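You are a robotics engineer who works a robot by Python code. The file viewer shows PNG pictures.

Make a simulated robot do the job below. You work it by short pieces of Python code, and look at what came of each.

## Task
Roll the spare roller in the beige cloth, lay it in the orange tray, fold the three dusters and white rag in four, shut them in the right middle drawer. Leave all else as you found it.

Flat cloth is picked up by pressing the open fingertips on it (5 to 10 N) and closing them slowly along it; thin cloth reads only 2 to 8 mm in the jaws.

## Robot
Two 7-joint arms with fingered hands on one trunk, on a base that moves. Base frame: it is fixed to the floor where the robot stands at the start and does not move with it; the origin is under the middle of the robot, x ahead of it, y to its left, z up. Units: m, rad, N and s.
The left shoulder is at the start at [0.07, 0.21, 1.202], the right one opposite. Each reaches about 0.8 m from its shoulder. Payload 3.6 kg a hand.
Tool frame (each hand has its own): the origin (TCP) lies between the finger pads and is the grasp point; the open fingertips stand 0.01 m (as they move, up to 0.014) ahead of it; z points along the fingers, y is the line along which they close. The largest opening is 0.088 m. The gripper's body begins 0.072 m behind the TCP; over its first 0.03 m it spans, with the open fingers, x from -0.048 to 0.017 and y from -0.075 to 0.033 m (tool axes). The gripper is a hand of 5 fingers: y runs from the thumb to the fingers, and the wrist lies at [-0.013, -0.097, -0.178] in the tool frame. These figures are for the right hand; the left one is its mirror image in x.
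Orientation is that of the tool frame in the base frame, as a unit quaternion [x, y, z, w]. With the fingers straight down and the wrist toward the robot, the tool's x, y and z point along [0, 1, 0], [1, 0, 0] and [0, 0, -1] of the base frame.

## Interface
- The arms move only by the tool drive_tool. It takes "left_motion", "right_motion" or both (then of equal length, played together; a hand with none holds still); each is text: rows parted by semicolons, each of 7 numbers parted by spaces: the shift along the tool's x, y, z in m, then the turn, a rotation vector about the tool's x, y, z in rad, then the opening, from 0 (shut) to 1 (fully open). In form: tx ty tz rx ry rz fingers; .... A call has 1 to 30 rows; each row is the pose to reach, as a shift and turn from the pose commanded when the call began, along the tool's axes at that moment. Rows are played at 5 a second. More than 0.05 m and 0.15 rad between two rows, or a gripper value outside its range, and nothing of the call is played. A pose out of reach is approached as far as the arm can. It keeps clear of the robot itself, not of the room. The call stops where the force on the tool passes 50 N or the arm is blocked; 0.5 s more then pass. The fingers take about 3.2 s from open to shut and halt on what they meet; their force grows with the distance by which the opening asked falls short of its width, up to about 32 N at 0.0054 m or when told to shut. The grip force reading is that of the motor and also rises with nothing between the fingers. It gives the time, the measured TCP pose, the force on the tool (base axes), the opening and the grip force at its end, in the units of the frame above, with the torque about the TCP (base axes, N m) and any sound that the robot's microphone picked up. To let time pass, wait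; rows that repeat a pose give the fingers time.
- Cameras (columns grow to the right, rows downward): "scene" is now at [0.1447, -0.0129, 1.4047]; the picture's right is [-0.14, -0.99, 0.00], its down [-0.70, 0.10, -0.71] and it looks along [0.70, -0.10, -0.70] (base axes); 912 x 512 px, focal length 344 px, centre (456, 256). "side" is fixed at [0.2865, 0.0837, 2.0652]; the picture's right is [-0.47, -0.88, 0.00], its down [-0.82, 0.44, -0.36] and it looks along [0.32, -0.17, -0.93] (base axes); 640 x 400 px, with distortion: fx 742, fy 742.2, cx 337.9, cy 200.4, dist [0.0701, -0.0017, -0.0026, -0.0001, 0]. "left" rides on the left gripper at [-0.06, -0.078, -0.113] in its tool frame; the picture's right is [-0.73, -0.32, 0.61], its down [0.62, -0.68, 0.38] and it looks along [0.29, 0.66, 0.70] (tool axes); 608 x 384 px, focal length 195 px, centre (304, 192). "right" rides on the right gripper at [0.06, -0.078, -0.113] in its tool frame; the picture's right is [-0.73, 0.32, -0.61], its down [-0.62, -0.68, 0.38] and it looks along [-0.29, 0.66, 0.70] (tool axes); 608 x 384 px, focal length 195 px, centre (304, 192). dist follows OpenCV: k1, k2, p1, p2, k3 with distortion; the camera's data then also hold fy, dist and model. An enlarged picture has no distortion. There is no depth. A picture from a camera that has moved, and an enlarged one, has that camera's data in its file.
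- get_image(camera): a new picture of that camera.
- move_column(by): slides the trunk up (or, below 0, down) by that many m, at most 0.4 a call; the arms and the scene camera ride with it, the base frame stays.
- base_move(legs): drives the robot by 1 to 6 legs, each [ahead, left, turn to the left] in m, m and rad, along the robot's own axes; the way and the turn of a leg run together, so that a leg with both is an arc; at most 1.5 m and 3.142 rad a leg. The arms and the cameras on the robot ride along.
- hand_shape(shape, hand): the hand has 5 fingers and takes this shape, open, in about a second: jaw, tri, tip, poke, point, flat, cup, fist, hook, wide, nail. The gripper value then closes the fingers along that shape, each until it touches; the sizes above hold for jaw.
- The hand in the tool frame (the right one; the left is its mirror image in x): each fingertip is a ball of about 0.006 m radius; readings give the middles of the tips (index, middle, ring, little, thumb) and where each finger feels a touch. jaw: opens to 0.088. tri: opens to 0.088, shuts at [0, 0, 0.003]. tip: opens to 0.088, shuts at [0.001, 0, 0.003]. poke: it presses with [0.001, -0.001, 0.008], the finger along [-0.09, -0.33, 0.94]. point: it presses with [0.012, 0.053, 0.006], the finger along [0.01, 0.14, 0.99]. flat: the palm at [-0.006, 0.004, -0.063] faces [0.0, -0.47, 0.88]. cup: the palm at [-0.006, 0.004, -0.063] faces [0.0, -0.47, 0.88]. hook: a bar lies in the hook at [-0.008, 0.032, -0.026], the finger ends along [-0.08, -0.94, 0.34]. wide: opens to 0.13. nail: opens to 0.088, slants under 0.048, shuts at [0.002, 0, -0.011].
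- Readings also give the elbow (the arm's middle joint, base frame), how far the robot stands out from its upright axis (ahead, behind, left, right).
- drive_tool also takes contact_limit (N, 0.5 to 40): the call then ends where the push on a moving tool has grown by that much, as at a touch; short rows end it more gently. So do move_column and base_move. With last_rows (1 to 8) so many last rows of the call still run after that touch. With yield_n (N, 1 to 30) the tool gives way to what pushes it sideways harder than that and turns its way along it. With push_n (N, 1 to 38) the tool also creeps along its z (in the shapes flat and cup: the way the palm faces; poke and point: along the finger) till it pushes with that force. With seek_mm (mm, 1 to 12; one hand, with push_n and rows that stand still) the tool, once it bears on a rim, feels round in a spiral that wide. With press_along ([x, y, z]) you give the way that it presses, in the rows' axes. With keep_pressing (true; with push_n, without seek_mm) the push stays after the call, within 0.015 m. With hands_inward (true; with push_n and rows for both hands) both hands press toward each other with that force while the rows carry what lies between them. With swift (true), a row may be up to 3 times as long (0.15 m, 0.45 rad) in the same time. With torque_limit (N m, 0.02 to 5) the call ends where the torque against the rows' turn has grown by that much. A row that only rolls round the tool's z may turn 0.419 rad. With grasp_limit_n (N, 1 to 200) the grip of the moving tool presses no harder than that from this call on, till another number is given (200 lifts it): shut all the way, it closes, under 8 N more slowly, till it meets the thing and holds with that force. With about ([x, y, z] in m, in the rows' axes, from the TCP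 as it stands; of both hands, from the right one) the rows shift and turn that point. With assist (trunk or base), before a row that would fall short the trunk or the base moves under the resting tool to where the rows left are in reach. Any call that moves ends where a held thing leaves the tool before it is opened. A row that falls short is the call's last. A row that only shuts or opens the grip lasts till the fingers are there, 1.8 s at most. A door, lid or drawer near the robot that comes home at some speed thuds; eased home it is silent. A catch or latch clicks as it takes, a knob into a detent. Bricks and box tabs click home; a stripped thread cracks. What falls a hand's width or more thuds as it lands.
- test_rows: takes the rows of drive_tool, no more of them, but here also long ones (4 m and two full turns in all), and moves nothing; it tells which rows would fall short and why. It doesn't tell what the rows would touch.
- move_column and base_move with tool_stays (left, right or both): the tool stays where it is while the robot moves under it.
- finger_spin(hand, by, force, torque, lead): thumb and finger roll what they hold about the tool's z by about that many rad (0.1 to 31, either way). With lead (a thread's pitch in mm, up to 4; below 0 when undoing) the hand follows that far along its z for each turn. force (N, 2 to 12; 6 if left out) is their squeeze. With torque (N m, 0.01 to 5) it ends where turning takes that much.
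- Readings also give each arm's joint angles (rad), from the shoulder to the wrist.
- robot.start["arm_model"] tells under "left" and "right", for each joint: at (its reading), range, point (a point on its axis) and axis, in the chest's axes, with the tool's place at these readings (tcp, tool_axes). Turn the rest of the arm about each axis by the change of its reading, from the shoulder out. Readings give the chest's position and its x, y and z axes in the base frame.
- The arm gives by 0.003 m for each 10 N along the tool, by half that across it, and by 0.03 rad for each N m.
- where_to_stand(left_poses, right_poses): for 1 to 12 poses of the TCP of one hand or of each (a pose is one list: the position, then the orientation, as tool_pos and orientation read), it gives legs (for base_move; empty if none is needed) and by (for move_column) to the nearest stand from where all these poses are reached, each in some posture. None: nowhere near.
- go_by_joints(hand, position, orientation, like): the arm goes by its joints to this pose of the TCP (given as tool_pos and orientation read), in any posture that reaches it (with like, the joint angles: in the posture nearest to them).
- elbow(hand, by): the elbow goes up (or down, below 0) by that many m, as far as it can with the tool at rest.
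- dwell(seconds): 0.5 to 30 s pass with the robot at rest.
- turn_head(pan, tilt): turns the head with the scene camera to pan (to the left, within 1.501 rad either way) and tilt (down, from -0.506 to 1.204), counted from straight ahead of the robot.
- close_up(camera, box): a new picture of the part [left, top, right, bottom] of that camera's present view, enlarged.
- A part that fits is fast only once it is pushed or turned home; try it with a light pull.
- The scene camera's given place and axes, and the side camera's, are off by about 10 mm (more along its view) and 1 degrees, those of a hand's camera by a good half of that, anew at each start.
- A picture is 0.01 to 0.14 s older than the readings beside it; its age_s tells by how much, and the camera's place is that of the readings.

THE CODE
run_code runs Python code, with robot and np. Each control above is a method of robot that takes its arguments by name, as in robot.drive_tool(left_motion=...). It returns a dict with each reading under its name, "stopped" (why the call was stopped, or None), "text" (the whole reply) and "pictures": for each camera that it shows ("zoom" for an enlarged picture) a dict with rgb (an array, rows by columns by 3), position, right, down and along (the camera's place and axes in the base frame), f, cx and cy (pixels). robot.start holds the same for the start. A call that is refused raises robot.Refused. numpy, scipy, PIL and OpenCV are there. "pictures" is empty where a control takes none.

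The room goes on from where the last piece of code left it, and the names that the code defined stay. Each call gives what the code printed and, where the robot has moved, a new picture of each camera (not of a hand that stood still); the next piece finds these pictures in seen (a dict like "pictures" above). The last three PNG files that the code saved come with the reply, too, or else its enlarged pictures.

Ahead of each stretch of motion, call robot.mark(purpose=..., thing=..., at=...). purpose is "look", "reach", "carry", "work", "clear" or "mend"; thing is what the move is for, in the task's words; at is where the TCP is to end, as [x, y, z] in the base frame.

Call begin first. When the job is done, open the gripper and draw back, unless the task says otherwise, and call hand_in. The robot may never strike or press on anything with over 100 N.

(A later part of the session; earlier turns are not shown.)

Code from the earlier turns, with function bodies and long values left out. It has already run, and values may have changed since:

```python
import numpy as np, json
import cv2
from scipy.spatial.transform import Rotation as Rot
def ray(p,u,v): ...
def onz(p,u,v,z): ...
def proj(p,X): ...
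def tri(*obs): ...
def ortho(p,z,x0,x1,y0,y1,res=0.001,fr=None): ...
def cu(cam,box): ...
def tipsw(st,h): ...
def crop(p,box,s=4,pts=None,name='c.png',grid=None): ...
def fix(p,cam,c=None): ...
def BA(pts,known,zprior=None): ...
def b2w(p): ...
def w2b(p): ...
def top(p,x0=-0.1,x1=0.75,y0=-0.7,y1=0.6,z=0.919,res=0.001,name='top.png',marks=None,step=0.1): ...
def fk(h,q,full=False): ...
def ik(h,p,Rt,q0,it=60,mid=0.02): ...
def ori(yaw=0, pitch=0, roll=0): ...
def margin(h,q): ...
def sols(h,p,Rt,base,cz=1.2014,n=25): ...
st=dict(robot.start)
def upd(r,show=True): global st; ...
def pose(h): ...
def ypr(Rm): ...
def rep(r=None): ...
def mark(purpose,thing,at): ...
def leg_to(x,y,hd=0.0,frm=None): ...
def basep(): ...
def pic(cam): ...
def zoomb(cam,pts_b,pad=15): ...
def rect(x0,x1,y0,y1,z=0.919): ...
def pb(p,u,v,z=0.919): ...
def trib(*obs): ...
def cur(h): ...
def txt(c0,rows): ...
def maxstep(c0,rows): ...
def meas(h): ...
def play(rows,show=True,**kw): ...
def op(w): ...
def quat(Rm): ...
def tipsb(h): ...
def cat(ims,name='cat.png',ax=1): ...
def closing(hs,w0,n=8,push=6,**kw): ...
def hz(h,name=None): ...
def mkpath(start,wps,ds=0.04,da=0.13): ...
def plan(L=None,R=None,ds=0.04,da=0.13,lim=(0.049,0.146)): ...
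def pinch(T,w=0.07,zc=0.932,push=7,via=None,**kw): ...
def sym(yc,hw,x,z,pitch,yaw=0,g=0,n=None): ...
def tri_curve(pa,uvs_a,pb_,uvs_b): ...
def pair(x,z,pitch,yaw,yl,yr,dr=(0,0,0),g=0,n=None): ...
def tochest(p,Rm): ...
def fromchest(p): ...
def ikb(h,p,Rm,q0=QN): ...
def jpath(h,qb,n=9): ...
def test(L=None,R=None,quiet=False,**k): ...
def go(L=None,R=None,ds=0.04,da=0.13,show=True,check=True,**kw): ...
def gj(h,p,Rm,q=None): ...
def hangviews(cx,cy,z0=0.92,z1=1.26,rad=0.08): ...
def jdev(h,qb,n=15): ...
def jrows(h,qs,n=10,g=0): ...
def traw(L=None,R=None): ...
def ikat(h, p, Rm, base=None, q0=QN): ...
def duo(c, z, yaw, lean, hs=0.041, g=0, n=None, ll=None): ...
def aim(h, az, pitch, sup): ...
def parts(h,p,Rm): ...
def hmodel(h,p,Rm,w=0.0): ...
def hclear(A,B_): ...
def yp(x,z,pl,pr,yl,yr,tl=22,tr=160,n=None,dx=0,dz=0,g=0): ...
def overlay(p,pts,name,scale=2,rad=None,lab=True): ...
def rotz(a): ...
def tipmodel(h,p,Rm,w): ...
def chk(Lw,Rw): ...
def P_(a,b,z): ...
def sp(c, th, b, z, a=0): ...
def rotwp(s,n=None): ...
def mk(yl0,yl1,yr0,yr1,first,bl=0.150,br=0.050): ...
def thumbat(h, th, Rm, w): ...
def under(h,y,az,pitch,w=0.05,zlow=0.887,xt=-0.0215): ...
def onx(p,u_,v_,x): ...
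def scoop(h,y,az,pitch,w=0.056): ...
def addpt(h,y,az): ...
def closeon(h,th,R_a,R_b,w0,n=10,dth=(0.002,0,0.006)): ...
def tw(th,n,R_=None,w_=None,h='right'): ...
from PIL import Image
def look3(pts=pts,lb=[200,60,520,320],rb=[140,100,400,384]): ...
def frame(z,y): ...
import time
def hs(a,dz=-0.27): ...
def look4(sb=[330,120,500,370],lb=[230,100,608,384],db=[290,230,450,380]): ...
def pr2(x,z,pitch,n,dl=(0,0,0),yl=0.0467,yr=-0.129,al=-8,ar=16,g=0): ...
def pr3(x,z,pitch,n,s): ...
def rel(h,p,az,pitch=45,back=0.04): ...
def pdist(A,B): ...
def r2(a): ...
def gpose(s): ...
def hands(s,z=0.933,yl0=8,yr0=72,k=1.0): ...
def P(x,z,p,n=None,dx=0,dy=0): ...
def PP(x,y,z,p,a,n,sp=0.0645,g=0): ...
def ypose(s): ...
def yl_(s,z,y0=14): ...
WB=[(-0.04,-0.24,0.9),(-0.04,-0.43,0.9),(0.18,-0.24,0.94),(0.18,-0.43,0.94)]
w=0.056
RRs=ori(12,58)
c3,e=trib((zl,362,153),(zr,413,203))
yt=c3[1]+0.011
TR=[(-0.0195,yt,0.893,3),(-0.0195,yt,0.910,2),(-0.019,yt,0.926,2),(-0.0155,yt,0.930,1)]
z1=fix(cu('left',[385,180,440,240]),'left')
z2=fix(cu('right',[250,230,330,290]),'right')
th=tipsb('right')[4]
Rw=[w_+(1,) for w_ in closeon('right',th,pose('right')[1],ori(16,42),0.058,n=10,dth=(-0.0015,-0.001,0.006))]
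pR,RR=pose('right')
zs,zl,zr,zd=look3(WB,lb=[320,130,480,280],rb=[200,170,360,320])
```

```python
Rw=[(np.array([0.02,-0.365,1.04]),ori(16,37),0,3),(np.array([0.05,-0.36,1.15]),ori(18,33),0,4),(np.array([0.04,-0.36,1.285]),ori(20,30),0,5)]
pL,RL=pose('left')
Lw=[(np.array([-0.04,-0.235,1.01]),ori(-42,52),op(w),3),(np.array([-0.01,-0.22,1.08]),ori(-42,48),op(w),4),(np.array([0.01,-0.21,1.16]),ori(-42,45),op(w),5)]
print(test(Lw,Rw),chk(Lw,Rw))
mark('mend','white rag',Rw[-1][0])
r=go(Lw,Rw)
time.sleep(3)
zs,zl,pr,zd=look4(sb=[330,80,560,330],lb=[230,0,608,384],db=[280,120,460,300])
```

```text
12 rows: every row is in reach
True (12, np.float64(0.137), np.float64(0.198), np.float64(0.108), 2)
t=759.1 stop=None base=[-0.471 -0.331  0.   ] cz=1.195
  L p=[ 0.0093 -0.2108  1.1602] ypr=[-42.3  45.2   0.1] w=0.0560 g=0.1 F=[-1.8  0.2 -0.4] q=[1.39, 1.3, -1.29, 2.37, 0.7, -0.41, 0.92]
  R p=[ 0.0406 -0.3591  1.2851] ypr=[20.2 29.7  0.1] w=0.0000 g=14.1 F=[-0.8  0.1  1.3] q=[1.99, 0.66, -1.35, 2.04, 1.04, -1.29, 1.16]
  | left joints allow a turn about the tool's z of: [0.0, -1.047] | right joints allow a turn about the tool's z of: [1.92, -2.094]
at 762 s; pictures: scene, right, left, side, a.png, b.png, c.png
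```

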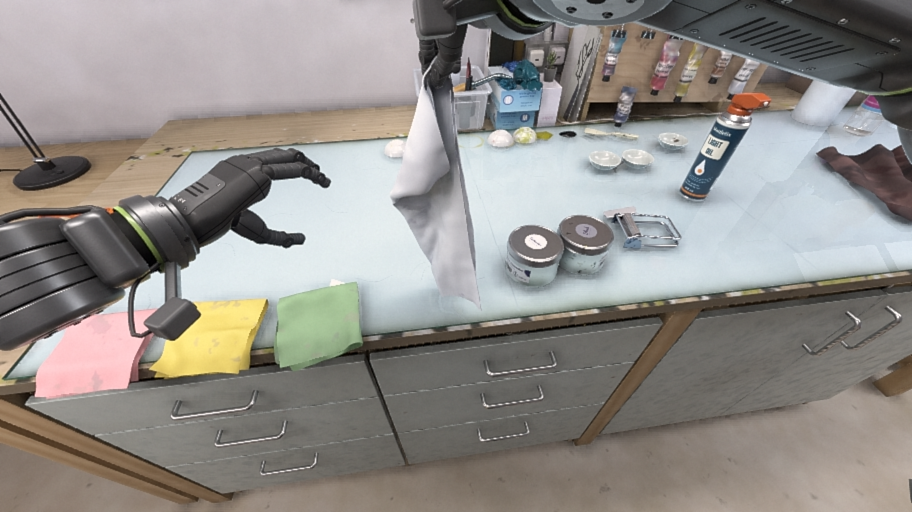

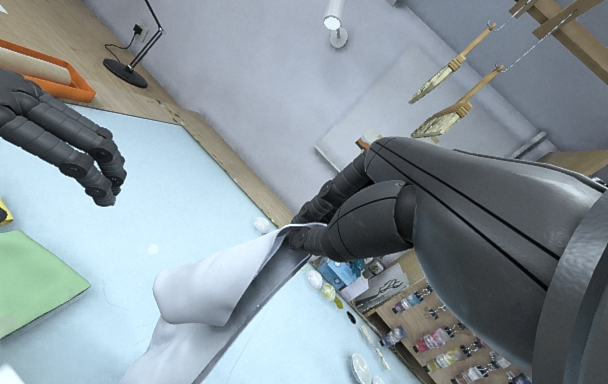

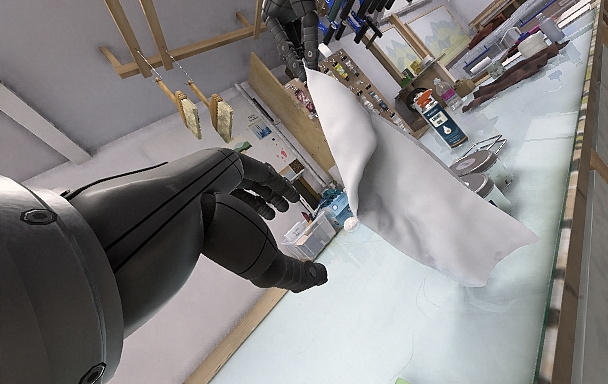

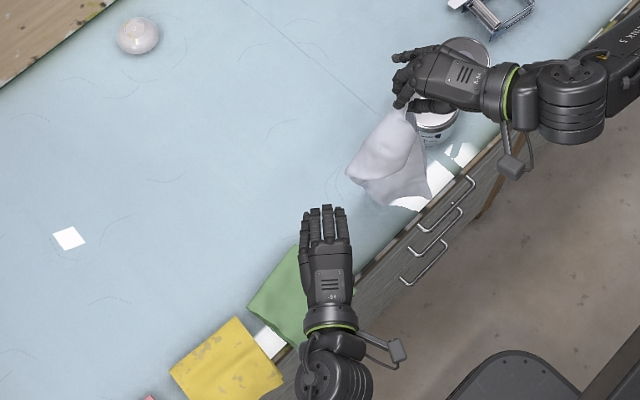

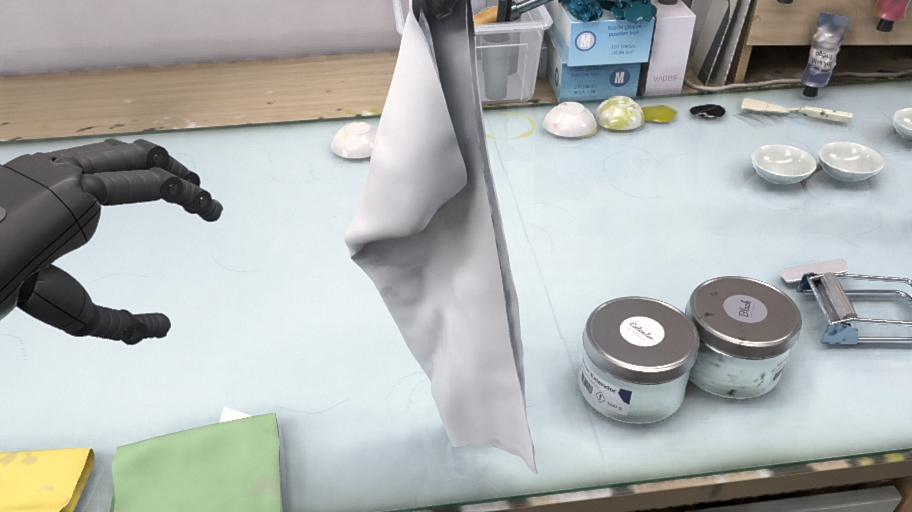

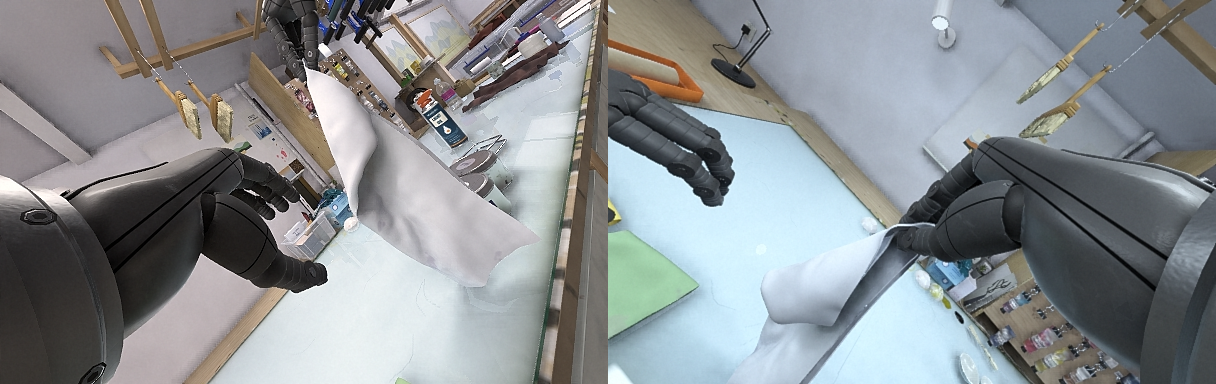

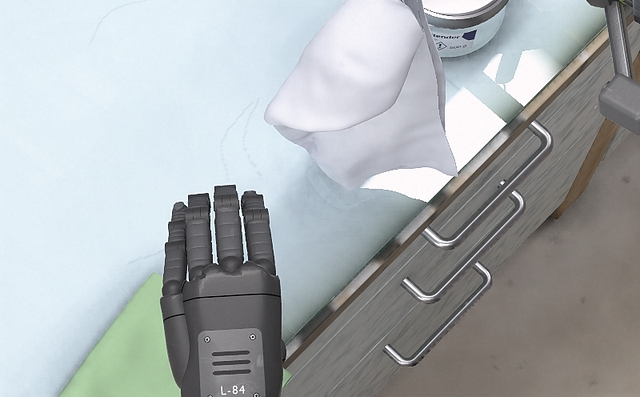

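```python
zs=fix(cu('scene',[385,55,495,225]),'scene'); Image.fromarray(zs['rgb']).save('a.png')
zl=fix(cu('left',[280,50,460,240]),'left'); zr=fix(cu('right',[130,205,330,345]),'right'); Image.fromarray(np.hstack([zl['rgb'],zr['rgb']])).save('b.png')
zs2=fix(cu('scene',[400,200,500,315]),'scene'); zl2=fix(cu('left',[400,160,560,300]),'left'); zd=fix(cu('side',[335,90,445,220]),'side')
Image.fromarray(np.vstack([np.hstack([cv2.resize(zs2['rgb'],(684,384)),zl2['rgb']]),np.hstack([zd['rgb'],np.zeros((397,652,3),np.uint8)])])).save('c.png')
```

```text
at 762 s; pictures: a.png, b.png, c.png
```

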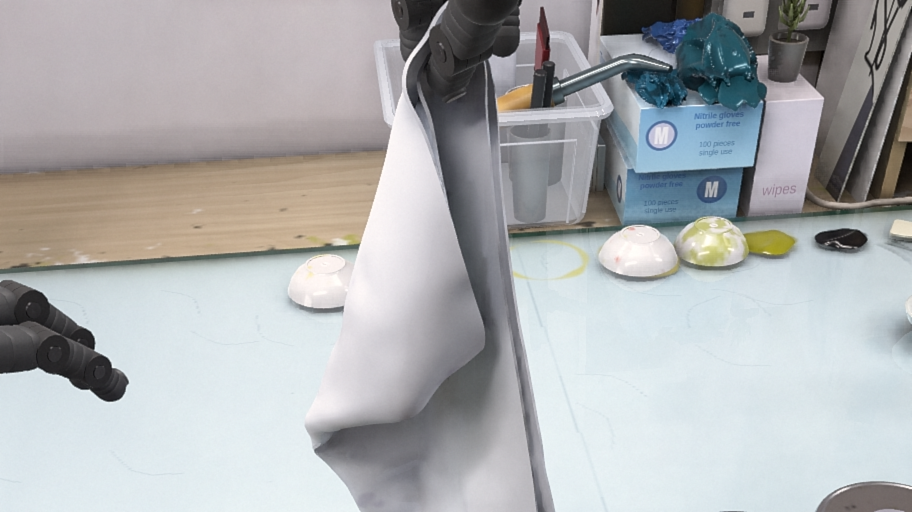

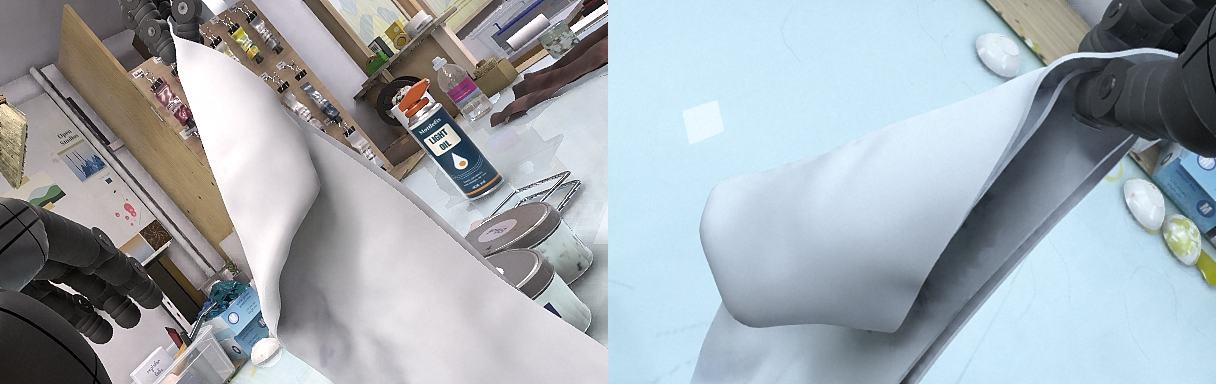

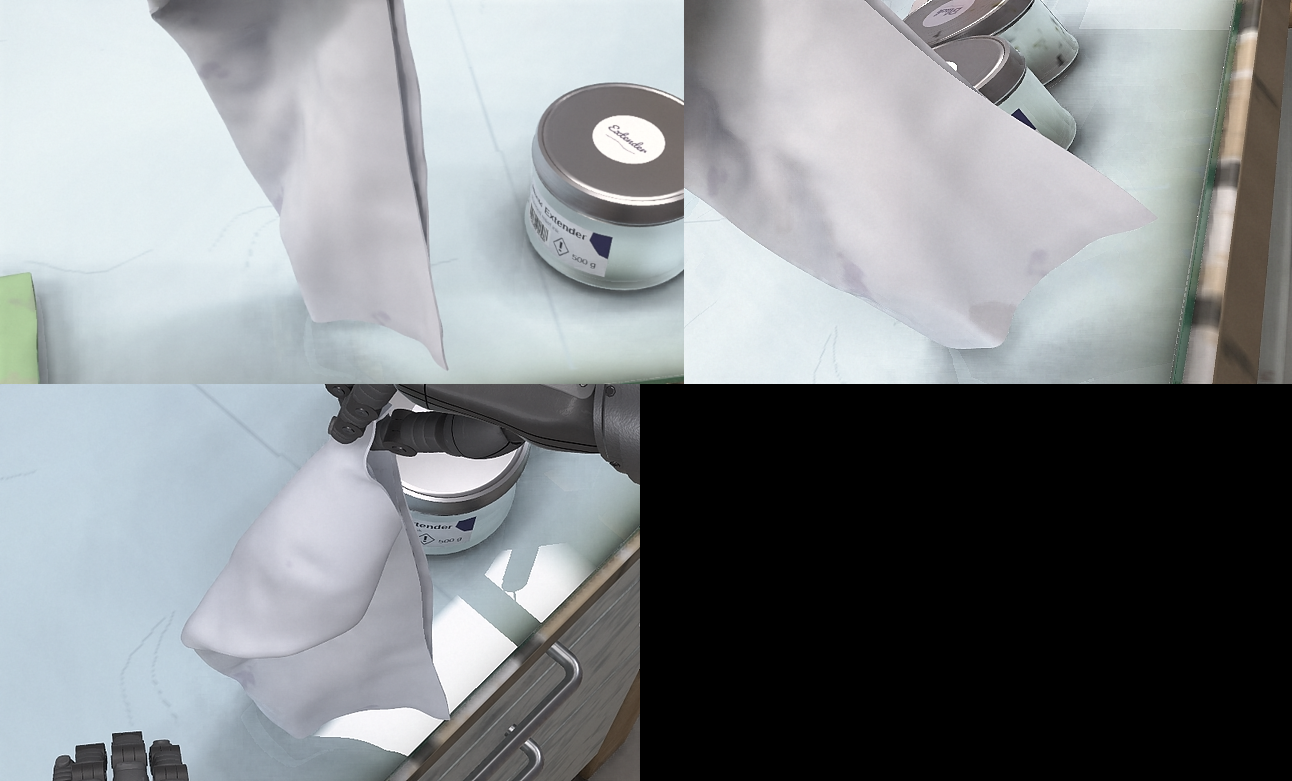

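```python
print('tip',trib((zs,484,345),(zl,320,188),(zr,287,331)))
print('fold',trib((zs,314,450),(zl,276,340),(zd,190,264)))
print('top edge',tri_curve(zs,[(412,95),(432,150),(447,215),(465,280)],zr,[(440,65),(425,95),(400,145),(365,210),(325,270),(287,331)]).round(4))
print('crease',tri_curve(zs,[(450,375),(420,412),(380,425),(340,432)],zl,[(320,188),(300,225),(283,262),(280,300),(278,330)]).round(4))
print('c1',trib((zs2,446/0.75,368/0.75),(zl2,473,217),(zd,448,334)),'bl',trib((zs2,313/0.75,320/0.75),(zl2,300,349)))
print('right edge',tri_curve(zs,[(497,160),(512,320),(528,440)],zl,[(310,125),(355,158),(420,205),(480,262),(560,320)]).round(4))
```

```text
tip (array([ 0.0453, -0.3736,  1.1659]), [0.0071, 0.0049, 0.0026])
fold (array([ 0.0732, -0.2965,  1.11  ]), [0.0008, 0.0013, 0.0012])
top edge [[ 0.0122 -0.3481  1.2801  0.    ]
 [ 0.0141 -0.3533  1.2629  0.    ]
 [ 0.0404 -0.3592  1.23    0.    ]
 [ 0.0454 -0.3652  1.2022  0.    ]]
crease [[ 0.0635 -0.3592  1.1502  0.    ]
 [ 0.0172 -0.3435  1.1645  0.0001]
 [ 0.0136 -0.328   1.1625  0.    ]
 [ 0.0202 -0.3124  1.1563  0.    ]]
c1 (array([-0.0096, -0.4097,  0.9608]), [0.0004, 0.0003, 0.0003]) bl (array([ 0.0516, -0.3541,  0.9327]), [0.0023, 0.0023])
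right edge [[ 0.0477 -0.3884  1.2183  0.0265]
 [ 0.0254 -0.3804  1.195   0.0005]
 [ 0.0162 -0.3852  1.1476  0.0001]]
at 762 s; pictures: none, as the robot has not moved
```

```python
pR,RR=pose('right'); pL,RL=pose('left')
for y,thz,pt in ((-0.33,95,30),(-0.33,80,30),(-0.33,95,15),(-0.28,90,20)):
    Rt=ori(20,pt)@Rot.from_euler('z',thz,degrees=True).as_matrix()
    print('R',y,thz,pt,Rt.round(2).tolist(),test(None,[(np.array([0.05,y,1.305]),Rt,0)]))
for y,a,dz in ((-0.31,-25,-0.2),(-0.31,-10,-0.2),(-0.31,-10,-0.5),(-0.26,-10,-0.3),(-0.31,5,-0.5)):
    Rm=hs(a,dz); p=np.array([0.04,y,1.21])
    print('L',y,a,dz,test([(p-0.08*Rm[:,2],Rm,op(0.05)),(p,Rm,op(0.05))],None))
```

```text
14 rows: every row is in reach
R -0.33 95 30 [[0.84, 0.27, 0.47], [0.21, -0.96, 0.17], [0.5, -0.04, -0.87]] True
12 rows: every row is in reach
R -0.33 80 30 [[0.74, 0.48, 0.47], [0.45, -0.87, 0.17], [0.49, 0.09, -0.87]] True
14 rows: right hand would fall short: row 13, 14 (row 13: joint 3, 6 at its end (1 is at the shoulder); short by 0.004 m and 0.105 rad; the last pose is in reach with the trunk moved by 0.1 m; with assist the robot looks for a place from which the rows are in reach)
R -0.33 95 15 [[0.93, 0.26, 0.24], [0.25, -0.96, 0.09], [0.26, -0.02, -0.97]] False
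13 rows: right hand would fall short: row 12, 13 (row 12: the arm would meet the robot's body; short by 0.004 m and 0.087 rad; the last pose is in reach with the trunk moved by 0.15 m; with assist the robot looks for a place from which the rows are in reach)
R -0.28 90 20 [[0.88, 0.34, 0.32], [0.32, -0.94, 0.12], [0.34, 0.0, -0.94]] False
19 rows: left hand would fall short: row 5, 6, 7, 8, 9, 10, 11, 12, 13, 14, 15, 16, 17, 18, 19 (row 5: joint 4 at its end (1 is at the shoulder); short by 0.007 m and 0.14 rad; another posture of the arm reaches the last pose; with assist the robot looks for a place from which the rows are in reach)
L -0.31 -25 -0.2 False
21 rows: left hand would fall short: row 5, 6, 7, 8, 9, 10, 11, 12, 13, 14, 15, 16, 17, 18, 19, 20, 21 (row 5: joint 4 at its end (1 is at the shoulder); short by 0.009 m and 0.157 rad; another posture of the arm reaches the last pose; with assist the robot looks for a place from which the rows are in reach)
L -0.31 -10 -0.2 False
21 rows: left hand would fall short: row 4, 5, 6, 7, 8, 9, 10, 11, 12, 13, 14, 15, 16, 17, 18, 19, 20, 21 (row 4: joint 4 at its end (1 is at the shoulder); short by 0.003 m and 0.052 rad; another posture of the arm reaches the last pose; with assist the robot looks for a place from which the rows are in reach)
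L -0.31 -10 -0.5 False
21 rows: left hand would fall short: row 5, 6, 7, 8, 9, 10, 11, 12, 13, 14, 15, 16, 17, 18, 19, 20, 21 (row 5: joint 4 at its end (1 is at the shoulder); short by 0.008 m and 0.157 rad; another posture of the arm reaches the last pose; with assist the robot looks for a place from which the rows are in reach)
L -0.26 -10 -0.3 False
22 rows: left hand would fall short: row 4, 5, 6, 7, 8, 9, 10, 11, 12, 13, 14, 15, 16, 17, 18, 19, 20, 21, 22 (row 4: joint 4 at its end (1 is at the shoulder); short by 0.006 m and 0.087 rad; no clear posture reaches the last pose from here; it does with the base -0.071 m ahead and -0.071 to the left; it does with the tool turned by [-0.105, -0.052, -0.227] rad about the base axes; with assist the robot looks for a place from which the rows are in reach)
L -0.31 5 -0.5 False
at 762 s; pictures: scene, side
```

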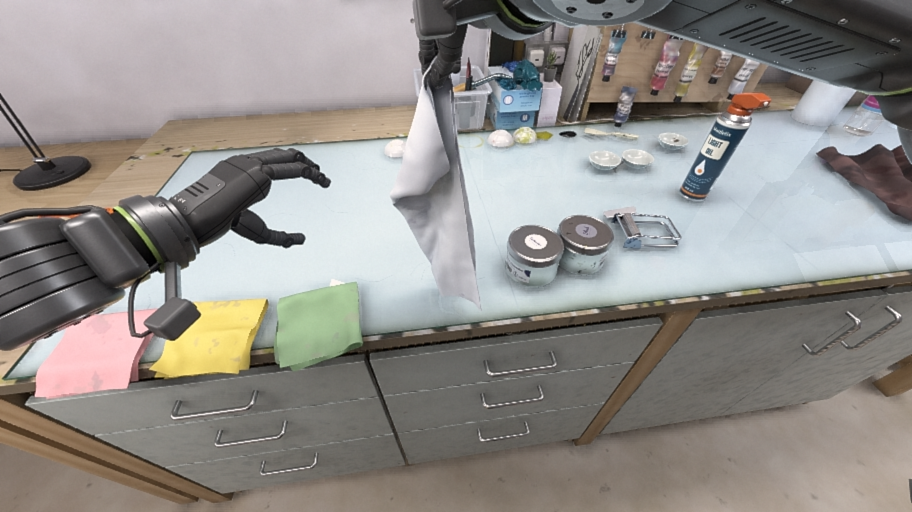

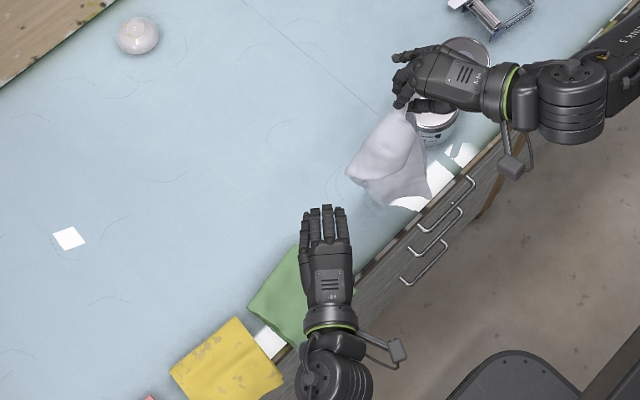

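```python
for x,y,thz,pt in ((0.17,-0.33,95,30),(0.20,-0.33,100,30),(0.17,-0.30,95,30)):
    Rt=ori(20,pt)@Rot.from_euler('z',thz,degrees=True).as_matrix()
    print('R',x,y,thz,pt,test(None,[(np.array([x,y,1.305]),Rt,0)]))
for x,y,a,dz in ((0.17,-0.31,-25,-0.2),(0.17,-0.31,-10,-0.2),(0.17,-0.31,-10,-0.5),(0.20,-0.31,0,-0.3)):
    Rm=hs(a,dz); p=np.array([x,y,1.21])
    print('L',x,y,a,dz,test([(np.array([0.08,-0.22,1.18]),hs(-50,-0.3),op(0.05)),(p-0.06*Rm[:,2],Rm,op(0.05)),(p,Rm,op(0.05))],None))
```

```text
14 rows: right hand would fall short: row 14 (row 14: the arm would meet the robot's body; short by 0.007 m and 0.087 rad; the last pose is in reach with the trunk moved by 0.1 m; with assist the robot looks for a place from which the rows are in reach)
R 0.17 -0.33 95 30 False
15 rows: right hand would fall short: row 13, 14, 15 (row 13: joint 6 at its end (1 is at the shoulder); short by 0.005 m and 0.052 rad; the last pose is in reach with the trunk moved by 0.1 m; with assist the robot looks for a place from which the rows are in reach)
R 0.2 -0.33 100 30 False
14 rows: right hand would fall short: row 13, 14 (row 13: the arm would meet the robot's body; short by 0.009 m and 0.105 rad; the last pose is in reach with the trunk moved by 0.15 m; with assist the robot looks for a place from which the rows are in reach)
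R 0.17 -0.3 95 30 False
21 rows: left hand would fall short: row 17, 18, 19, 20, 21 (row 17: joint 6, 7 at its end (1 is at the shoulder); short by 0.018 m and 0.105 rad; another posture of the arm reaches the last pose; with assist the robot looks for a place from which the rows are in reach)
L 0.17 -0.31 -25 -0.2 False
23 rows: left hand would fall short: row 17, 18, 19, 20, 21, 22, 23 (row 17: joint 6, 7 at its end (1 is at the shoulder); short by 0.014 m and 0.122 rad; another posture of the arm reaches the last pose; with assist the robot looks for a place from which the rows are in reach)
L 0.17 -0.31 -10 -0.2 False
22 rows: left hand would fall short: row 16, 17, 18, 19, 20, 21, 22 (row 16: joint 6, 7 at its end (1 is at the shoulder); short by 0.012 m and 0.105 rad; the last pose is in reach with the trunk moved by 0.05 m; with assist the robot looks for a place from which the rows are in reach)
L 0.17 -0.31 -10 -0.5 False
25 rows: left hand would fall short: row 17, 18, 19, 20, 21, 22, 23, 24, 25 (row 17: joint 6, 7 at its end (1 is at the shoulder); short by 0.008 m and 0.07 rad; the last pose is in reach with the trunk moved by 0.05 m; with assist the robot looks for a place from which the rows are in reach)
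L 0.2 -0.31 0 -0.3 False
at 762 s; pictures: scene, side
```

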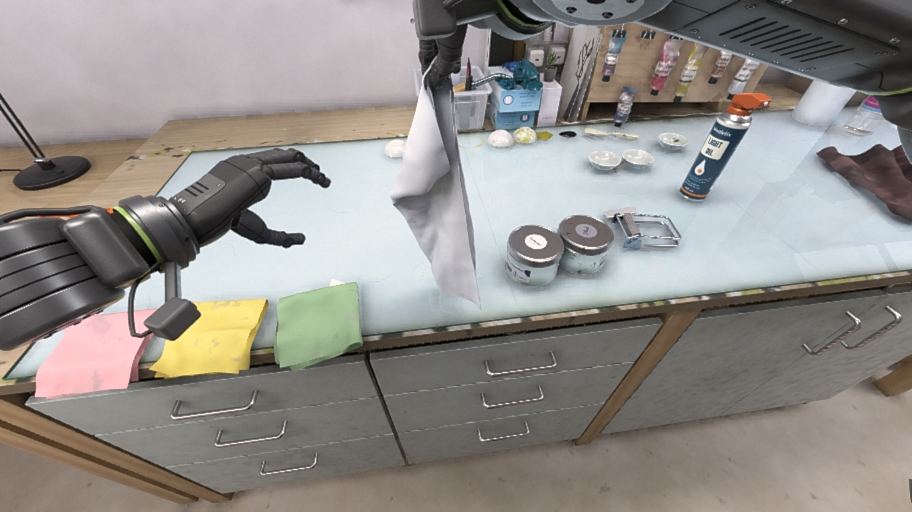

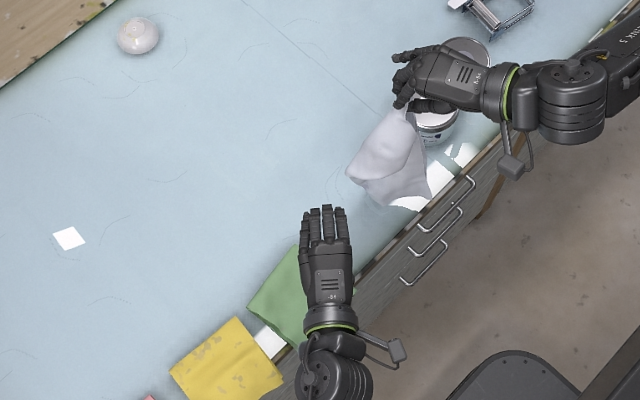

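```python
import io,contextlib
def tq(L,R):
    f=io.StringIO()
    with contextlib.redirect_stdout(f): ok=test(L,R)
    s=f.getvalue(); return 'OK' if ok else 'NO '+s[s.find('(row'):][:55]
for x,y,z in ((0.10,-0.33,1.18),(0.14,-0.33,1.18),(0.14,-0.29,1.15)):
    for thz in (80,100):
        Rt=ori(20,30)@Rot.from_euler('z',thz,degrees=True).as_matrix()
        print('R',x,y,z,thz,tq(None,[(np.array([x,y,z]),Rt,0)]))
    for a,dz in ((-35,-0.3),(-20,-0.3),(-5,-0.3)):
        Rm=hs(a,dz); p=np.array([x,y+0.02,z-0.085])
        print('L',x,y,z,a,dz,tq([(np.array([x-0.04,-0.22,z-0.06]),hs(-55,-0.4),op(0.05)),(p-0.05*Rm[:,2],Rm,op(0.05)),(p,Rm,op(0.05))],None))
```

```text
R 0.1 -0.33 1.18 80 OK
R 0.1 -0.33 1.18 100 OK
L 0.1 -0.33 1.18 -35 -0.3 OK
L 0.1 -0.33 1.18 -20 -0.3 NO (row 16: joint 6, 7 at its end (1 is at the shoulder); 
L 0.1 -0.33 1.18 -5 -0.3 NO (row 16: joint 6, 7 at its end (1 is at the shoulder); 
R 0.14 -0.33 1.18 80 OK
R 0.14 -0.33 1.18 100 OK
L 0.14 -0.33 1.18 -35 -0.3 OK
L 0.14 -0.33 1.18 -20 -0.3 NO (row 18: the arm would meet the robot's body; short by 
L 0.14 -0.33 1.18 -5 -0.3 NO (row 18: the arm would meet the robot's body; short by 
R 0.14 -0.29 1.15 80 OK
R 0.14 -0.29 1.15 100 OK
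L 0.14 -0.29 1.15 -35 -0.3 OK
L 0.14 -0.29 1.15 -20 -0.3 OK
L 0.14 -0.29 1.15 -5 -0.3 NO (row 20: the arm would meet the robot's body; short by
at 762 s; pictures: scene, side
```

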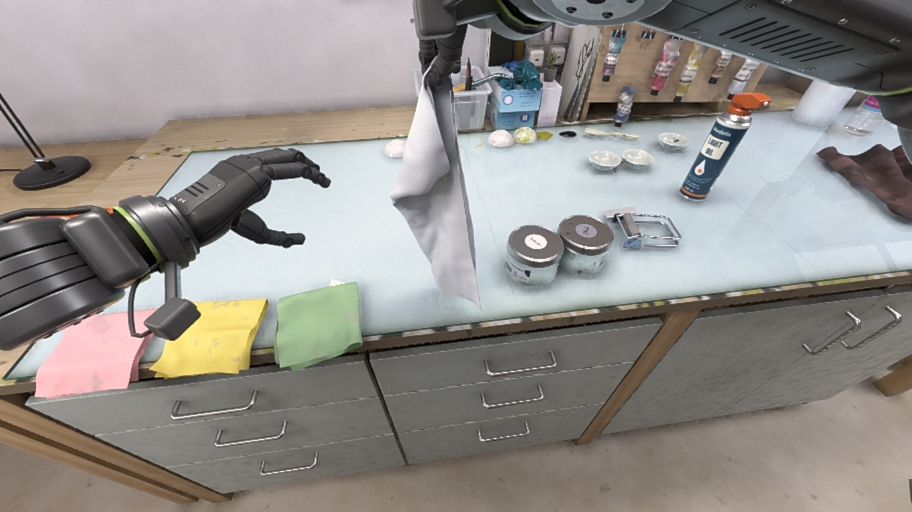

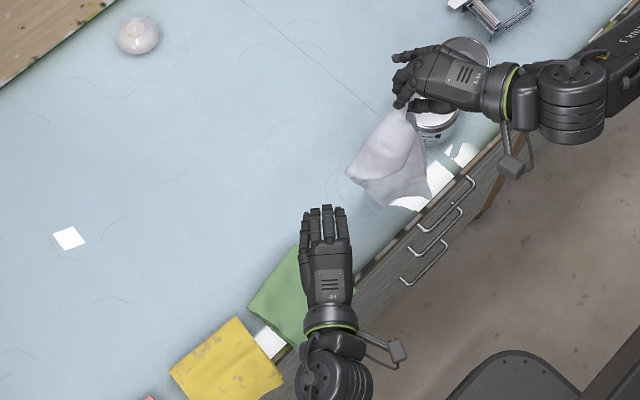

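```python
print(st.get('trunk travel'))
mark('mend','white rag',(0.13,-0.295,1.30))
r=robot.move_column(by=0.13,tool_stays='both'); upd(r,False); rep(r)
Rt=ori(20,30)@Rot.from_euler('z',100,degrees=True).as_matrix()
pR,RR=pose('right')
Rw=[(pR+[0.008,0.005,0.012],RR@Rot.from_euler('z',6,degrees=True).as_matrix(),0,2),(np.array([0.122,-0.30,1.305]),ori(20,30)@Rot.from_euler('z',93,degrees=True).as_matrix(),0,12),(np.array([0.13,-0.295,1.305]),Rt,0,3)]
pL,RL=pose('left')
Lw=[(pL+[0,0,0.003],RL,op(0.055),2),(np.array([0.045,-0.20,1.20]),hs(-48,-0.3),op(0.05),12),(np.array([0.05,-0.205,1.205]),hs(-42,-0.3),op(0.05),3)]
print(test(Lw,Rw),chk(Lw,Rw))
r=go(Lw,Rw)
time.sleep(3)
zs,zl,pr,zd=look4(sb=[300,90,500,310],lb=[230,0,608,384],db=[200,80,400,280])
```

```text
None
t=765.0 stop=None base=[-0.47  -0.331  0.   ] cz=1.326
  L p=[ 0.0089 -0.2114  1.1592] ypr=[-42.4  45.2   0.3] w=0.0560 g=0.1 F=[-1.5  0.6  0. ] q=[0.77, 1.23, -1.1, 2.29, -0.09, -0.28, 1.31]
  R p=[ 0.0407 -0.3593  1.2838] ypr=[20.3 29.8  0.1] w=0.0000 g=14.0 F=[-1.   0.6  1.7] q=[1.74, 0.72, -1.51, 2.25, 0.65, -1.24, 1.37]
21 rows: every row is in reach
True (21, np.float64(0.157), np.float64(0.2), np.float64(0.12), 16)
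t=770.4 stop=None base=[-0.47 -0.33  0.  ] cz=1.325
  L p=[ 0.0503 -0.2049  1.2053] ypr=[ 47.9  -0.2 -73. ] w=0.0501 g=0.1 F=[-2.6  1.3  0.2] q=[0.42, 0.68, -0.62, 2.4, -0.11, -1.28, 2.28]
  R p=[ 0.1302 -0.2957  1.3057] ypr=[-78.7  -4.8  29.8] w=0.0000 g=13.8 F=[-0.8  0.5  1.7] q=[2.34, -0.24, -2.32, 1.14, 1.95, -1.41, 2.63]
  | left joints allow a turn about the tool's z of: [1.222, -0.175] | right joints allow a turn about the tool's z of: [0.0, -4.014]
at 771 s; pictures: scene, right, left, side, a.png, b.png, c.png
```

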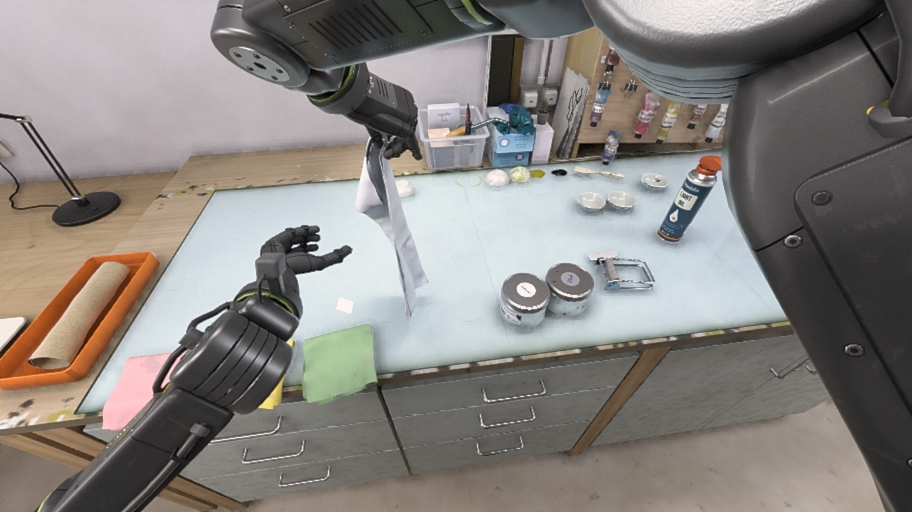

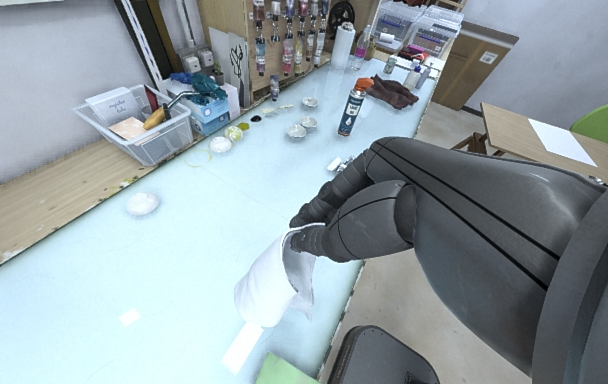

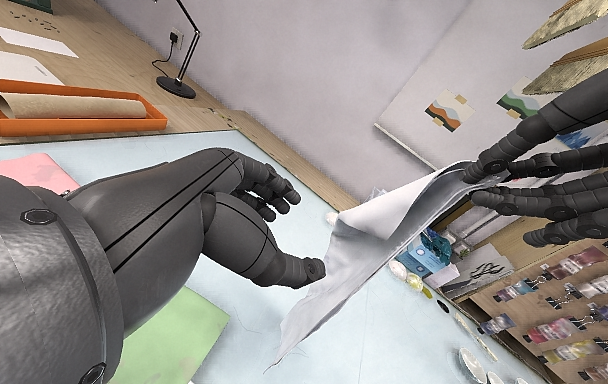

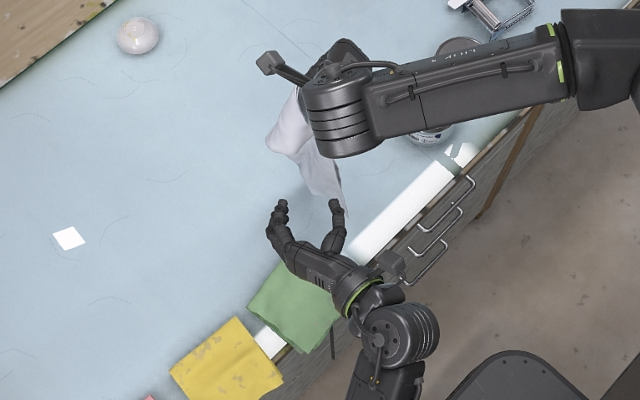

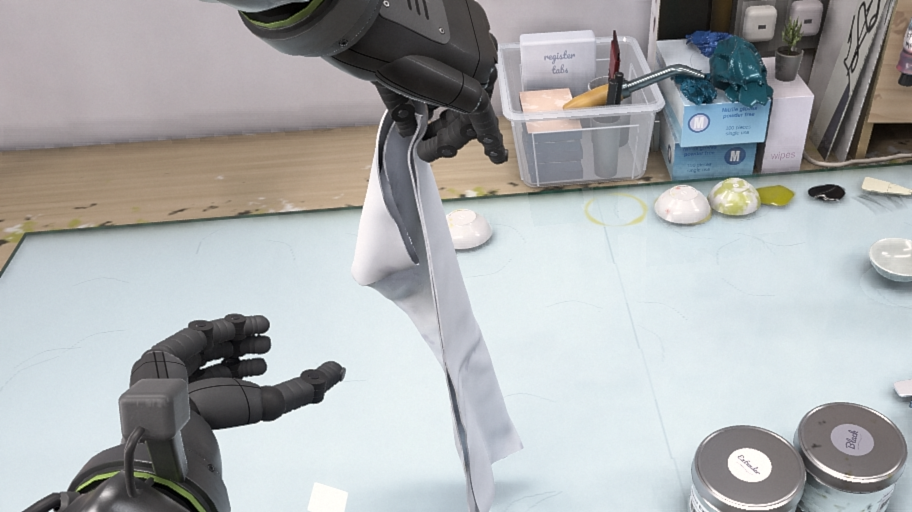

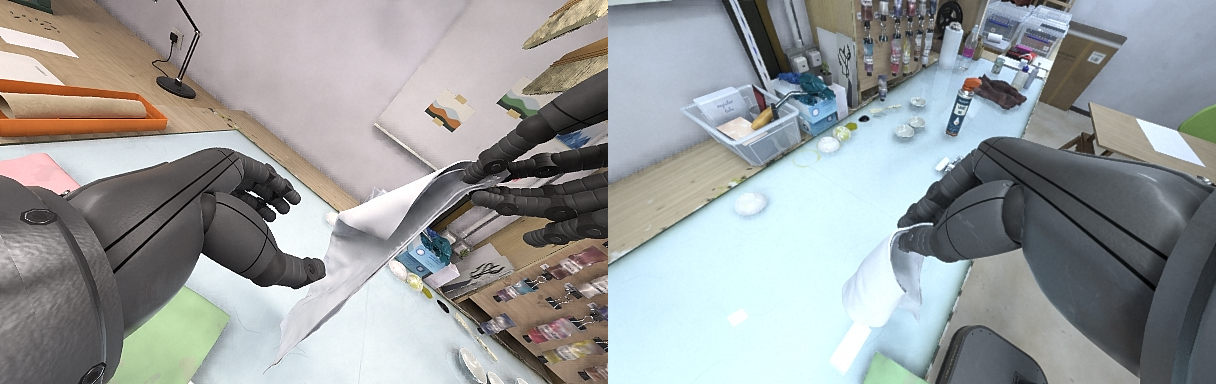

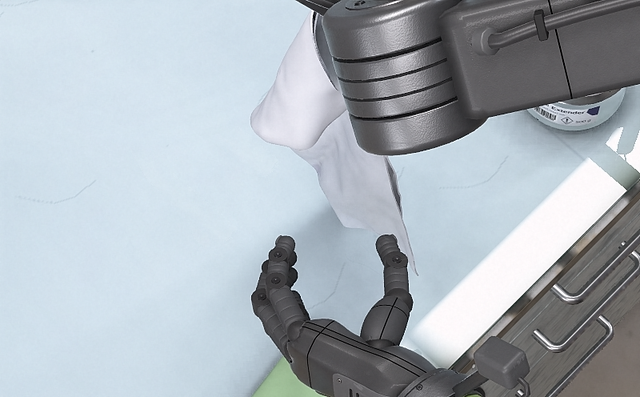

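```python
zs=fix(cu('scene',[345,125,425,235]),'scene'); Image.fromarray(zs['rgb']).save('a.png')
zl=fix(cu('left',[325,150,495,280]),'left'); zr=fix(cu('right',[225,215,335,335]),'right'); Image.fromarray(np.hstack([zl['rgb'],zr['rgb']])).save('b.png')
zd=fix(cu('side',[255,80,335,175]),'side'); Image.fromarray(zd['rgb']).save('c.png')
```

```text
at 771 s; pictures: a.png, b.png, c.png
```

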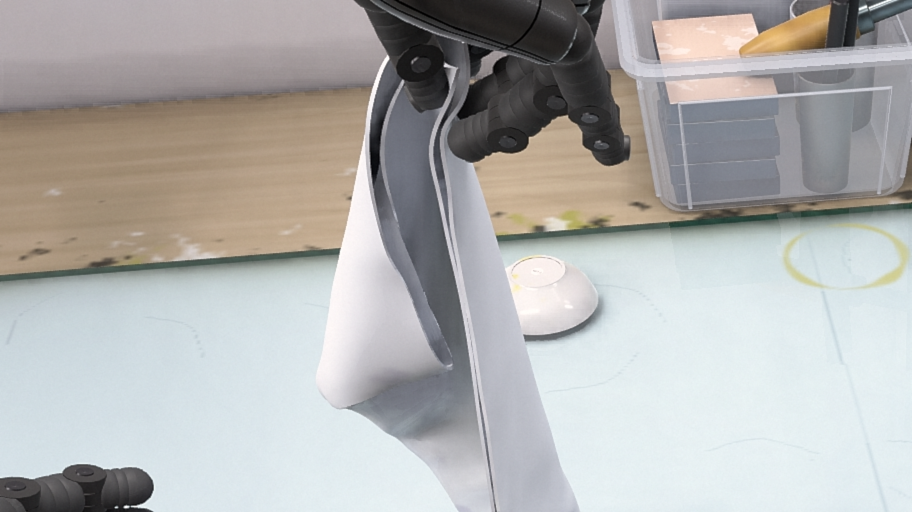

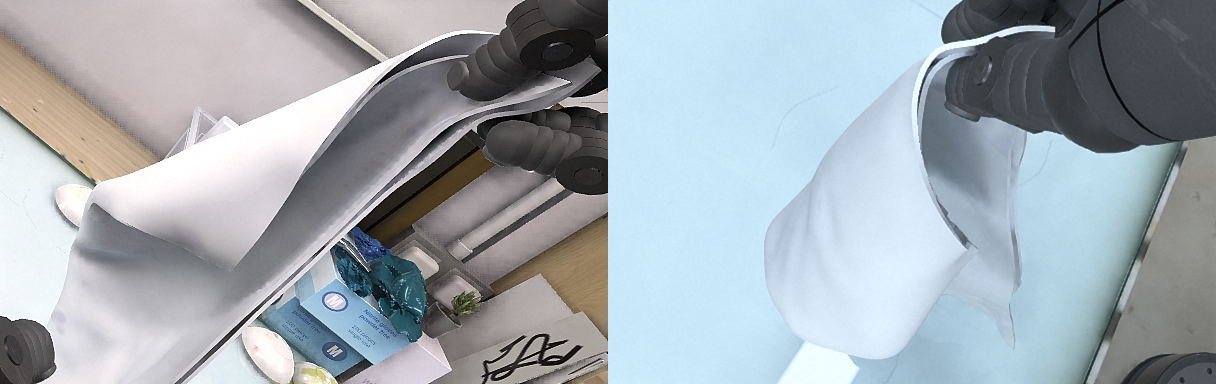

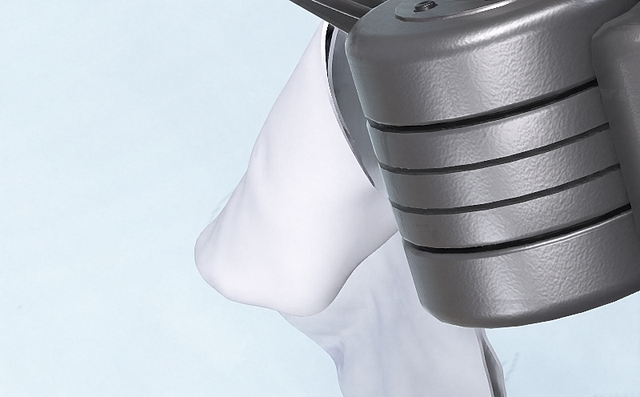

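```python
print('tip',trib((zs,451,369),(zl,231,270),(zr,366,250)))
E=tri_curve(zl,[(400,57),(370,88),(335,130),(305,175),(275,215),(250,248)],zr,[(335,47),(315,68),(309,110),(313,160),(325,200),(345,230),(366,250)]); print(E.round(4))
E2=tri_curve(zl,[(400,57),(370,88),(335,130),(305,175),(275,215),(250,248)],zs,[(388,60),(372,100),(370,160),(375,210),(388,258),(412,300),(435,345),(449,368)]); print(E2.round(4))
print('sheet edge',tri_curve(zl,[(450,125),(410,168),(350,228),(290,280),(220,348)],zs,[(447,100),(433,135),(436,185),(450,240),(462,300),(474,370),(487,450),(492,510)]).round(4))
print('crease',tri_curve(zl,[(200,257),(150,237),(115,218)],zs,[(449,371),(410,380),(380,393),(350,407),(335,408)]).round(4))
print('fold',trib((zl,92,203),(zs,345,408)),trib((zs,317,380),(zr,157,250)))
```

```text
tip (array([ 0.1113, -0.2775,  1.2148]), [0.0024, 0.0016, 0.0013])
[[ 0.1218 -0.2642  1.2934  0.0001]
 [ 0.122  -0.2657  1.2825  0.0006]
 [ 0.1235 -0.2689  1.2672  0.0008]
 [ 0.123  -0.2724  1.251   0.0001]
 [ 0.1264 -0.2771  1.2335  0.    ]
 [ 0.1292 -0.2814  1.2176  0.    ]]
[[ 0.1342 -0.268   1.293   0.0001]
 [ 0.126  -0.2663  1.2821  0.0001]
 [ 0.1172 -0.2659  1.2682  0.    ]
 [ 0.1121 -0.2683  1.2538  0.0001]
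 [ 0.1143 -0.2725  1.2377  0.    ]
 [ 0.1149 -0.2757  1.2235  0.0001]]
sheet edge [[ 0.1179 -0.2853  1.2874  0.0001]
 [ 0.1125 -0.2856  1.273   0.0001]
 [ 0.1093 -0.2872  1.2503  0.    ]
 [ 0.1067 -0.2875  1.227   0.0001]
 [ 0.0995 -0.288   1.1964  0.    ]]
crease [[ 0.1235 -0.2705  1.2053  0.    ]
 [ 0.145  -0.2592  1.1876  0.    ]
 [ 0.1208 -0.2395  1.1972  0.    ]]
fold (array([ 0.1518, -0.2354,  1.1766]), [0.0025, 0.0025]) (array([ 0.1696, -0.235 ,  1.1767]), [0.0094, 0.0094])
at 771 s; pictures: none, as the robot has not moved
```

```python
pR,RR=pose('right'); w=0.06
for a,dz in ((-25,-0.1),(-28,-0.25),(-33,-0.1)):
    Rm=hs(a,dz)
    Lw=[(thumbat('left',t,Rm,w),Rm,op(w),n) for t,n in (((0.088,-0.279,1.249),5),((0.128,-0.277,1.247),4),((0.130,-0.268,1.232),2))]
    print(a,dz,tq(Lw,None),[round(hclear(hmodel('left',q[0],q[1],w),hmodel('right',pR,RR)),3) for q in Lw],Lw[1][0].round(3))
```

```text
-25 -0.1 OK [np.float64(0.042), np.float64(0.037), np.float64(0.05)] [ 0.142 -0.243  1.247]
-28 -0.25 OK [np.float64(0.042), np.float64(0.019), np.float64(0.032)] [ 0.143 -0.244  1.247]
-33 -0.1 OK [np.float64(0.042), np.float64(0.038), np.float64(0.055)] [ 0.146 -0.245  1.247]
at 771 s; pictures: scene, side
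```

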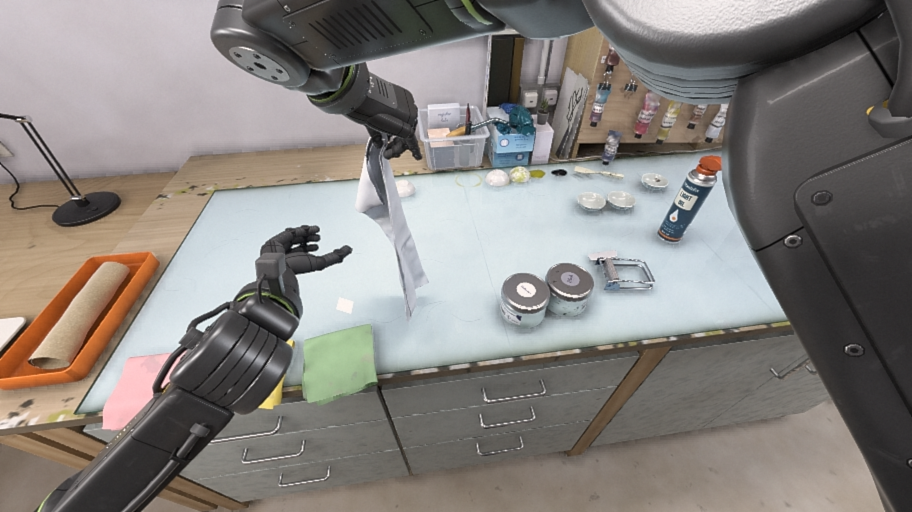

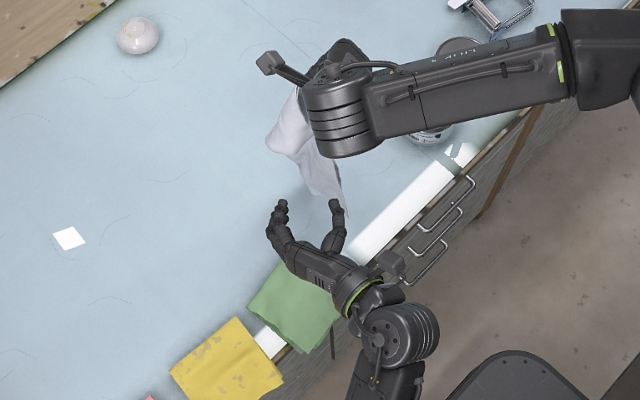

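```python
Rm=hs(-25,-0.1)
Lw=[(thumbat('left',(0.068,-0.27,1.24),Rm,w),hs(-28,-0.14),op(w),4),(thumbat('left',(0.094,-0.277,1.251),Rm,w),Rm,op(w),3)]
mark('reach','white rag, crease corner',thumbat('left',(0.128,-0.276,1.249),Rm,w))
r=go(Lw,None)
zs=fix(cu('scene',[330,125,430,245]),'scene'); Image.fromarray(zs['rgb']).save('a.png')
zl=fix(cu('left',[270,170,470,340]),'left'); zr=fix(cu('right',[215,215,365,375]),'right'); Image.fromarray(np.hstack([zl['rgb'],zr['rgb']])).save('b.png')
print(tipsb('left').round(4))
```

```text
t=773.0 stop=None base=[-0.47  -0.331  0.   ] cz=1.326
  L p=[ 0.108  -0.2432  1.2515] ypr=[ 65.1   0.1 -84.3] w=0.0608 g=0.1 F=[-2.4  1.4  0.1] q=[0.49, 0.17, -0.61, 2.13, -0.63, -1.35, 2.23]
  R p=[ 0.13   -0.296   1.3058] ypr=[-78.7  -4.8  29.8] w=0.0000 g=14.3 F=[-1.   0.5  1.9] q=[2.34, -0.24, -2.32, 1.14, 1.95, -1.4, 2.63]
  | left joints allow a turn about the tool's z of: [4.014, -0.349]
[[ 0.126  -0.2121  1.2559]
 [ 0.1249 -0.2118  1.2425]
 [ 0.1222 -0.2084  1.2273]
 [ 0.11   -0.2019  1.2168]
 [ 0.0949 -0.2785  1.2513]]
at 773 s; pictures: scene, left, side, a.png, b.png
```

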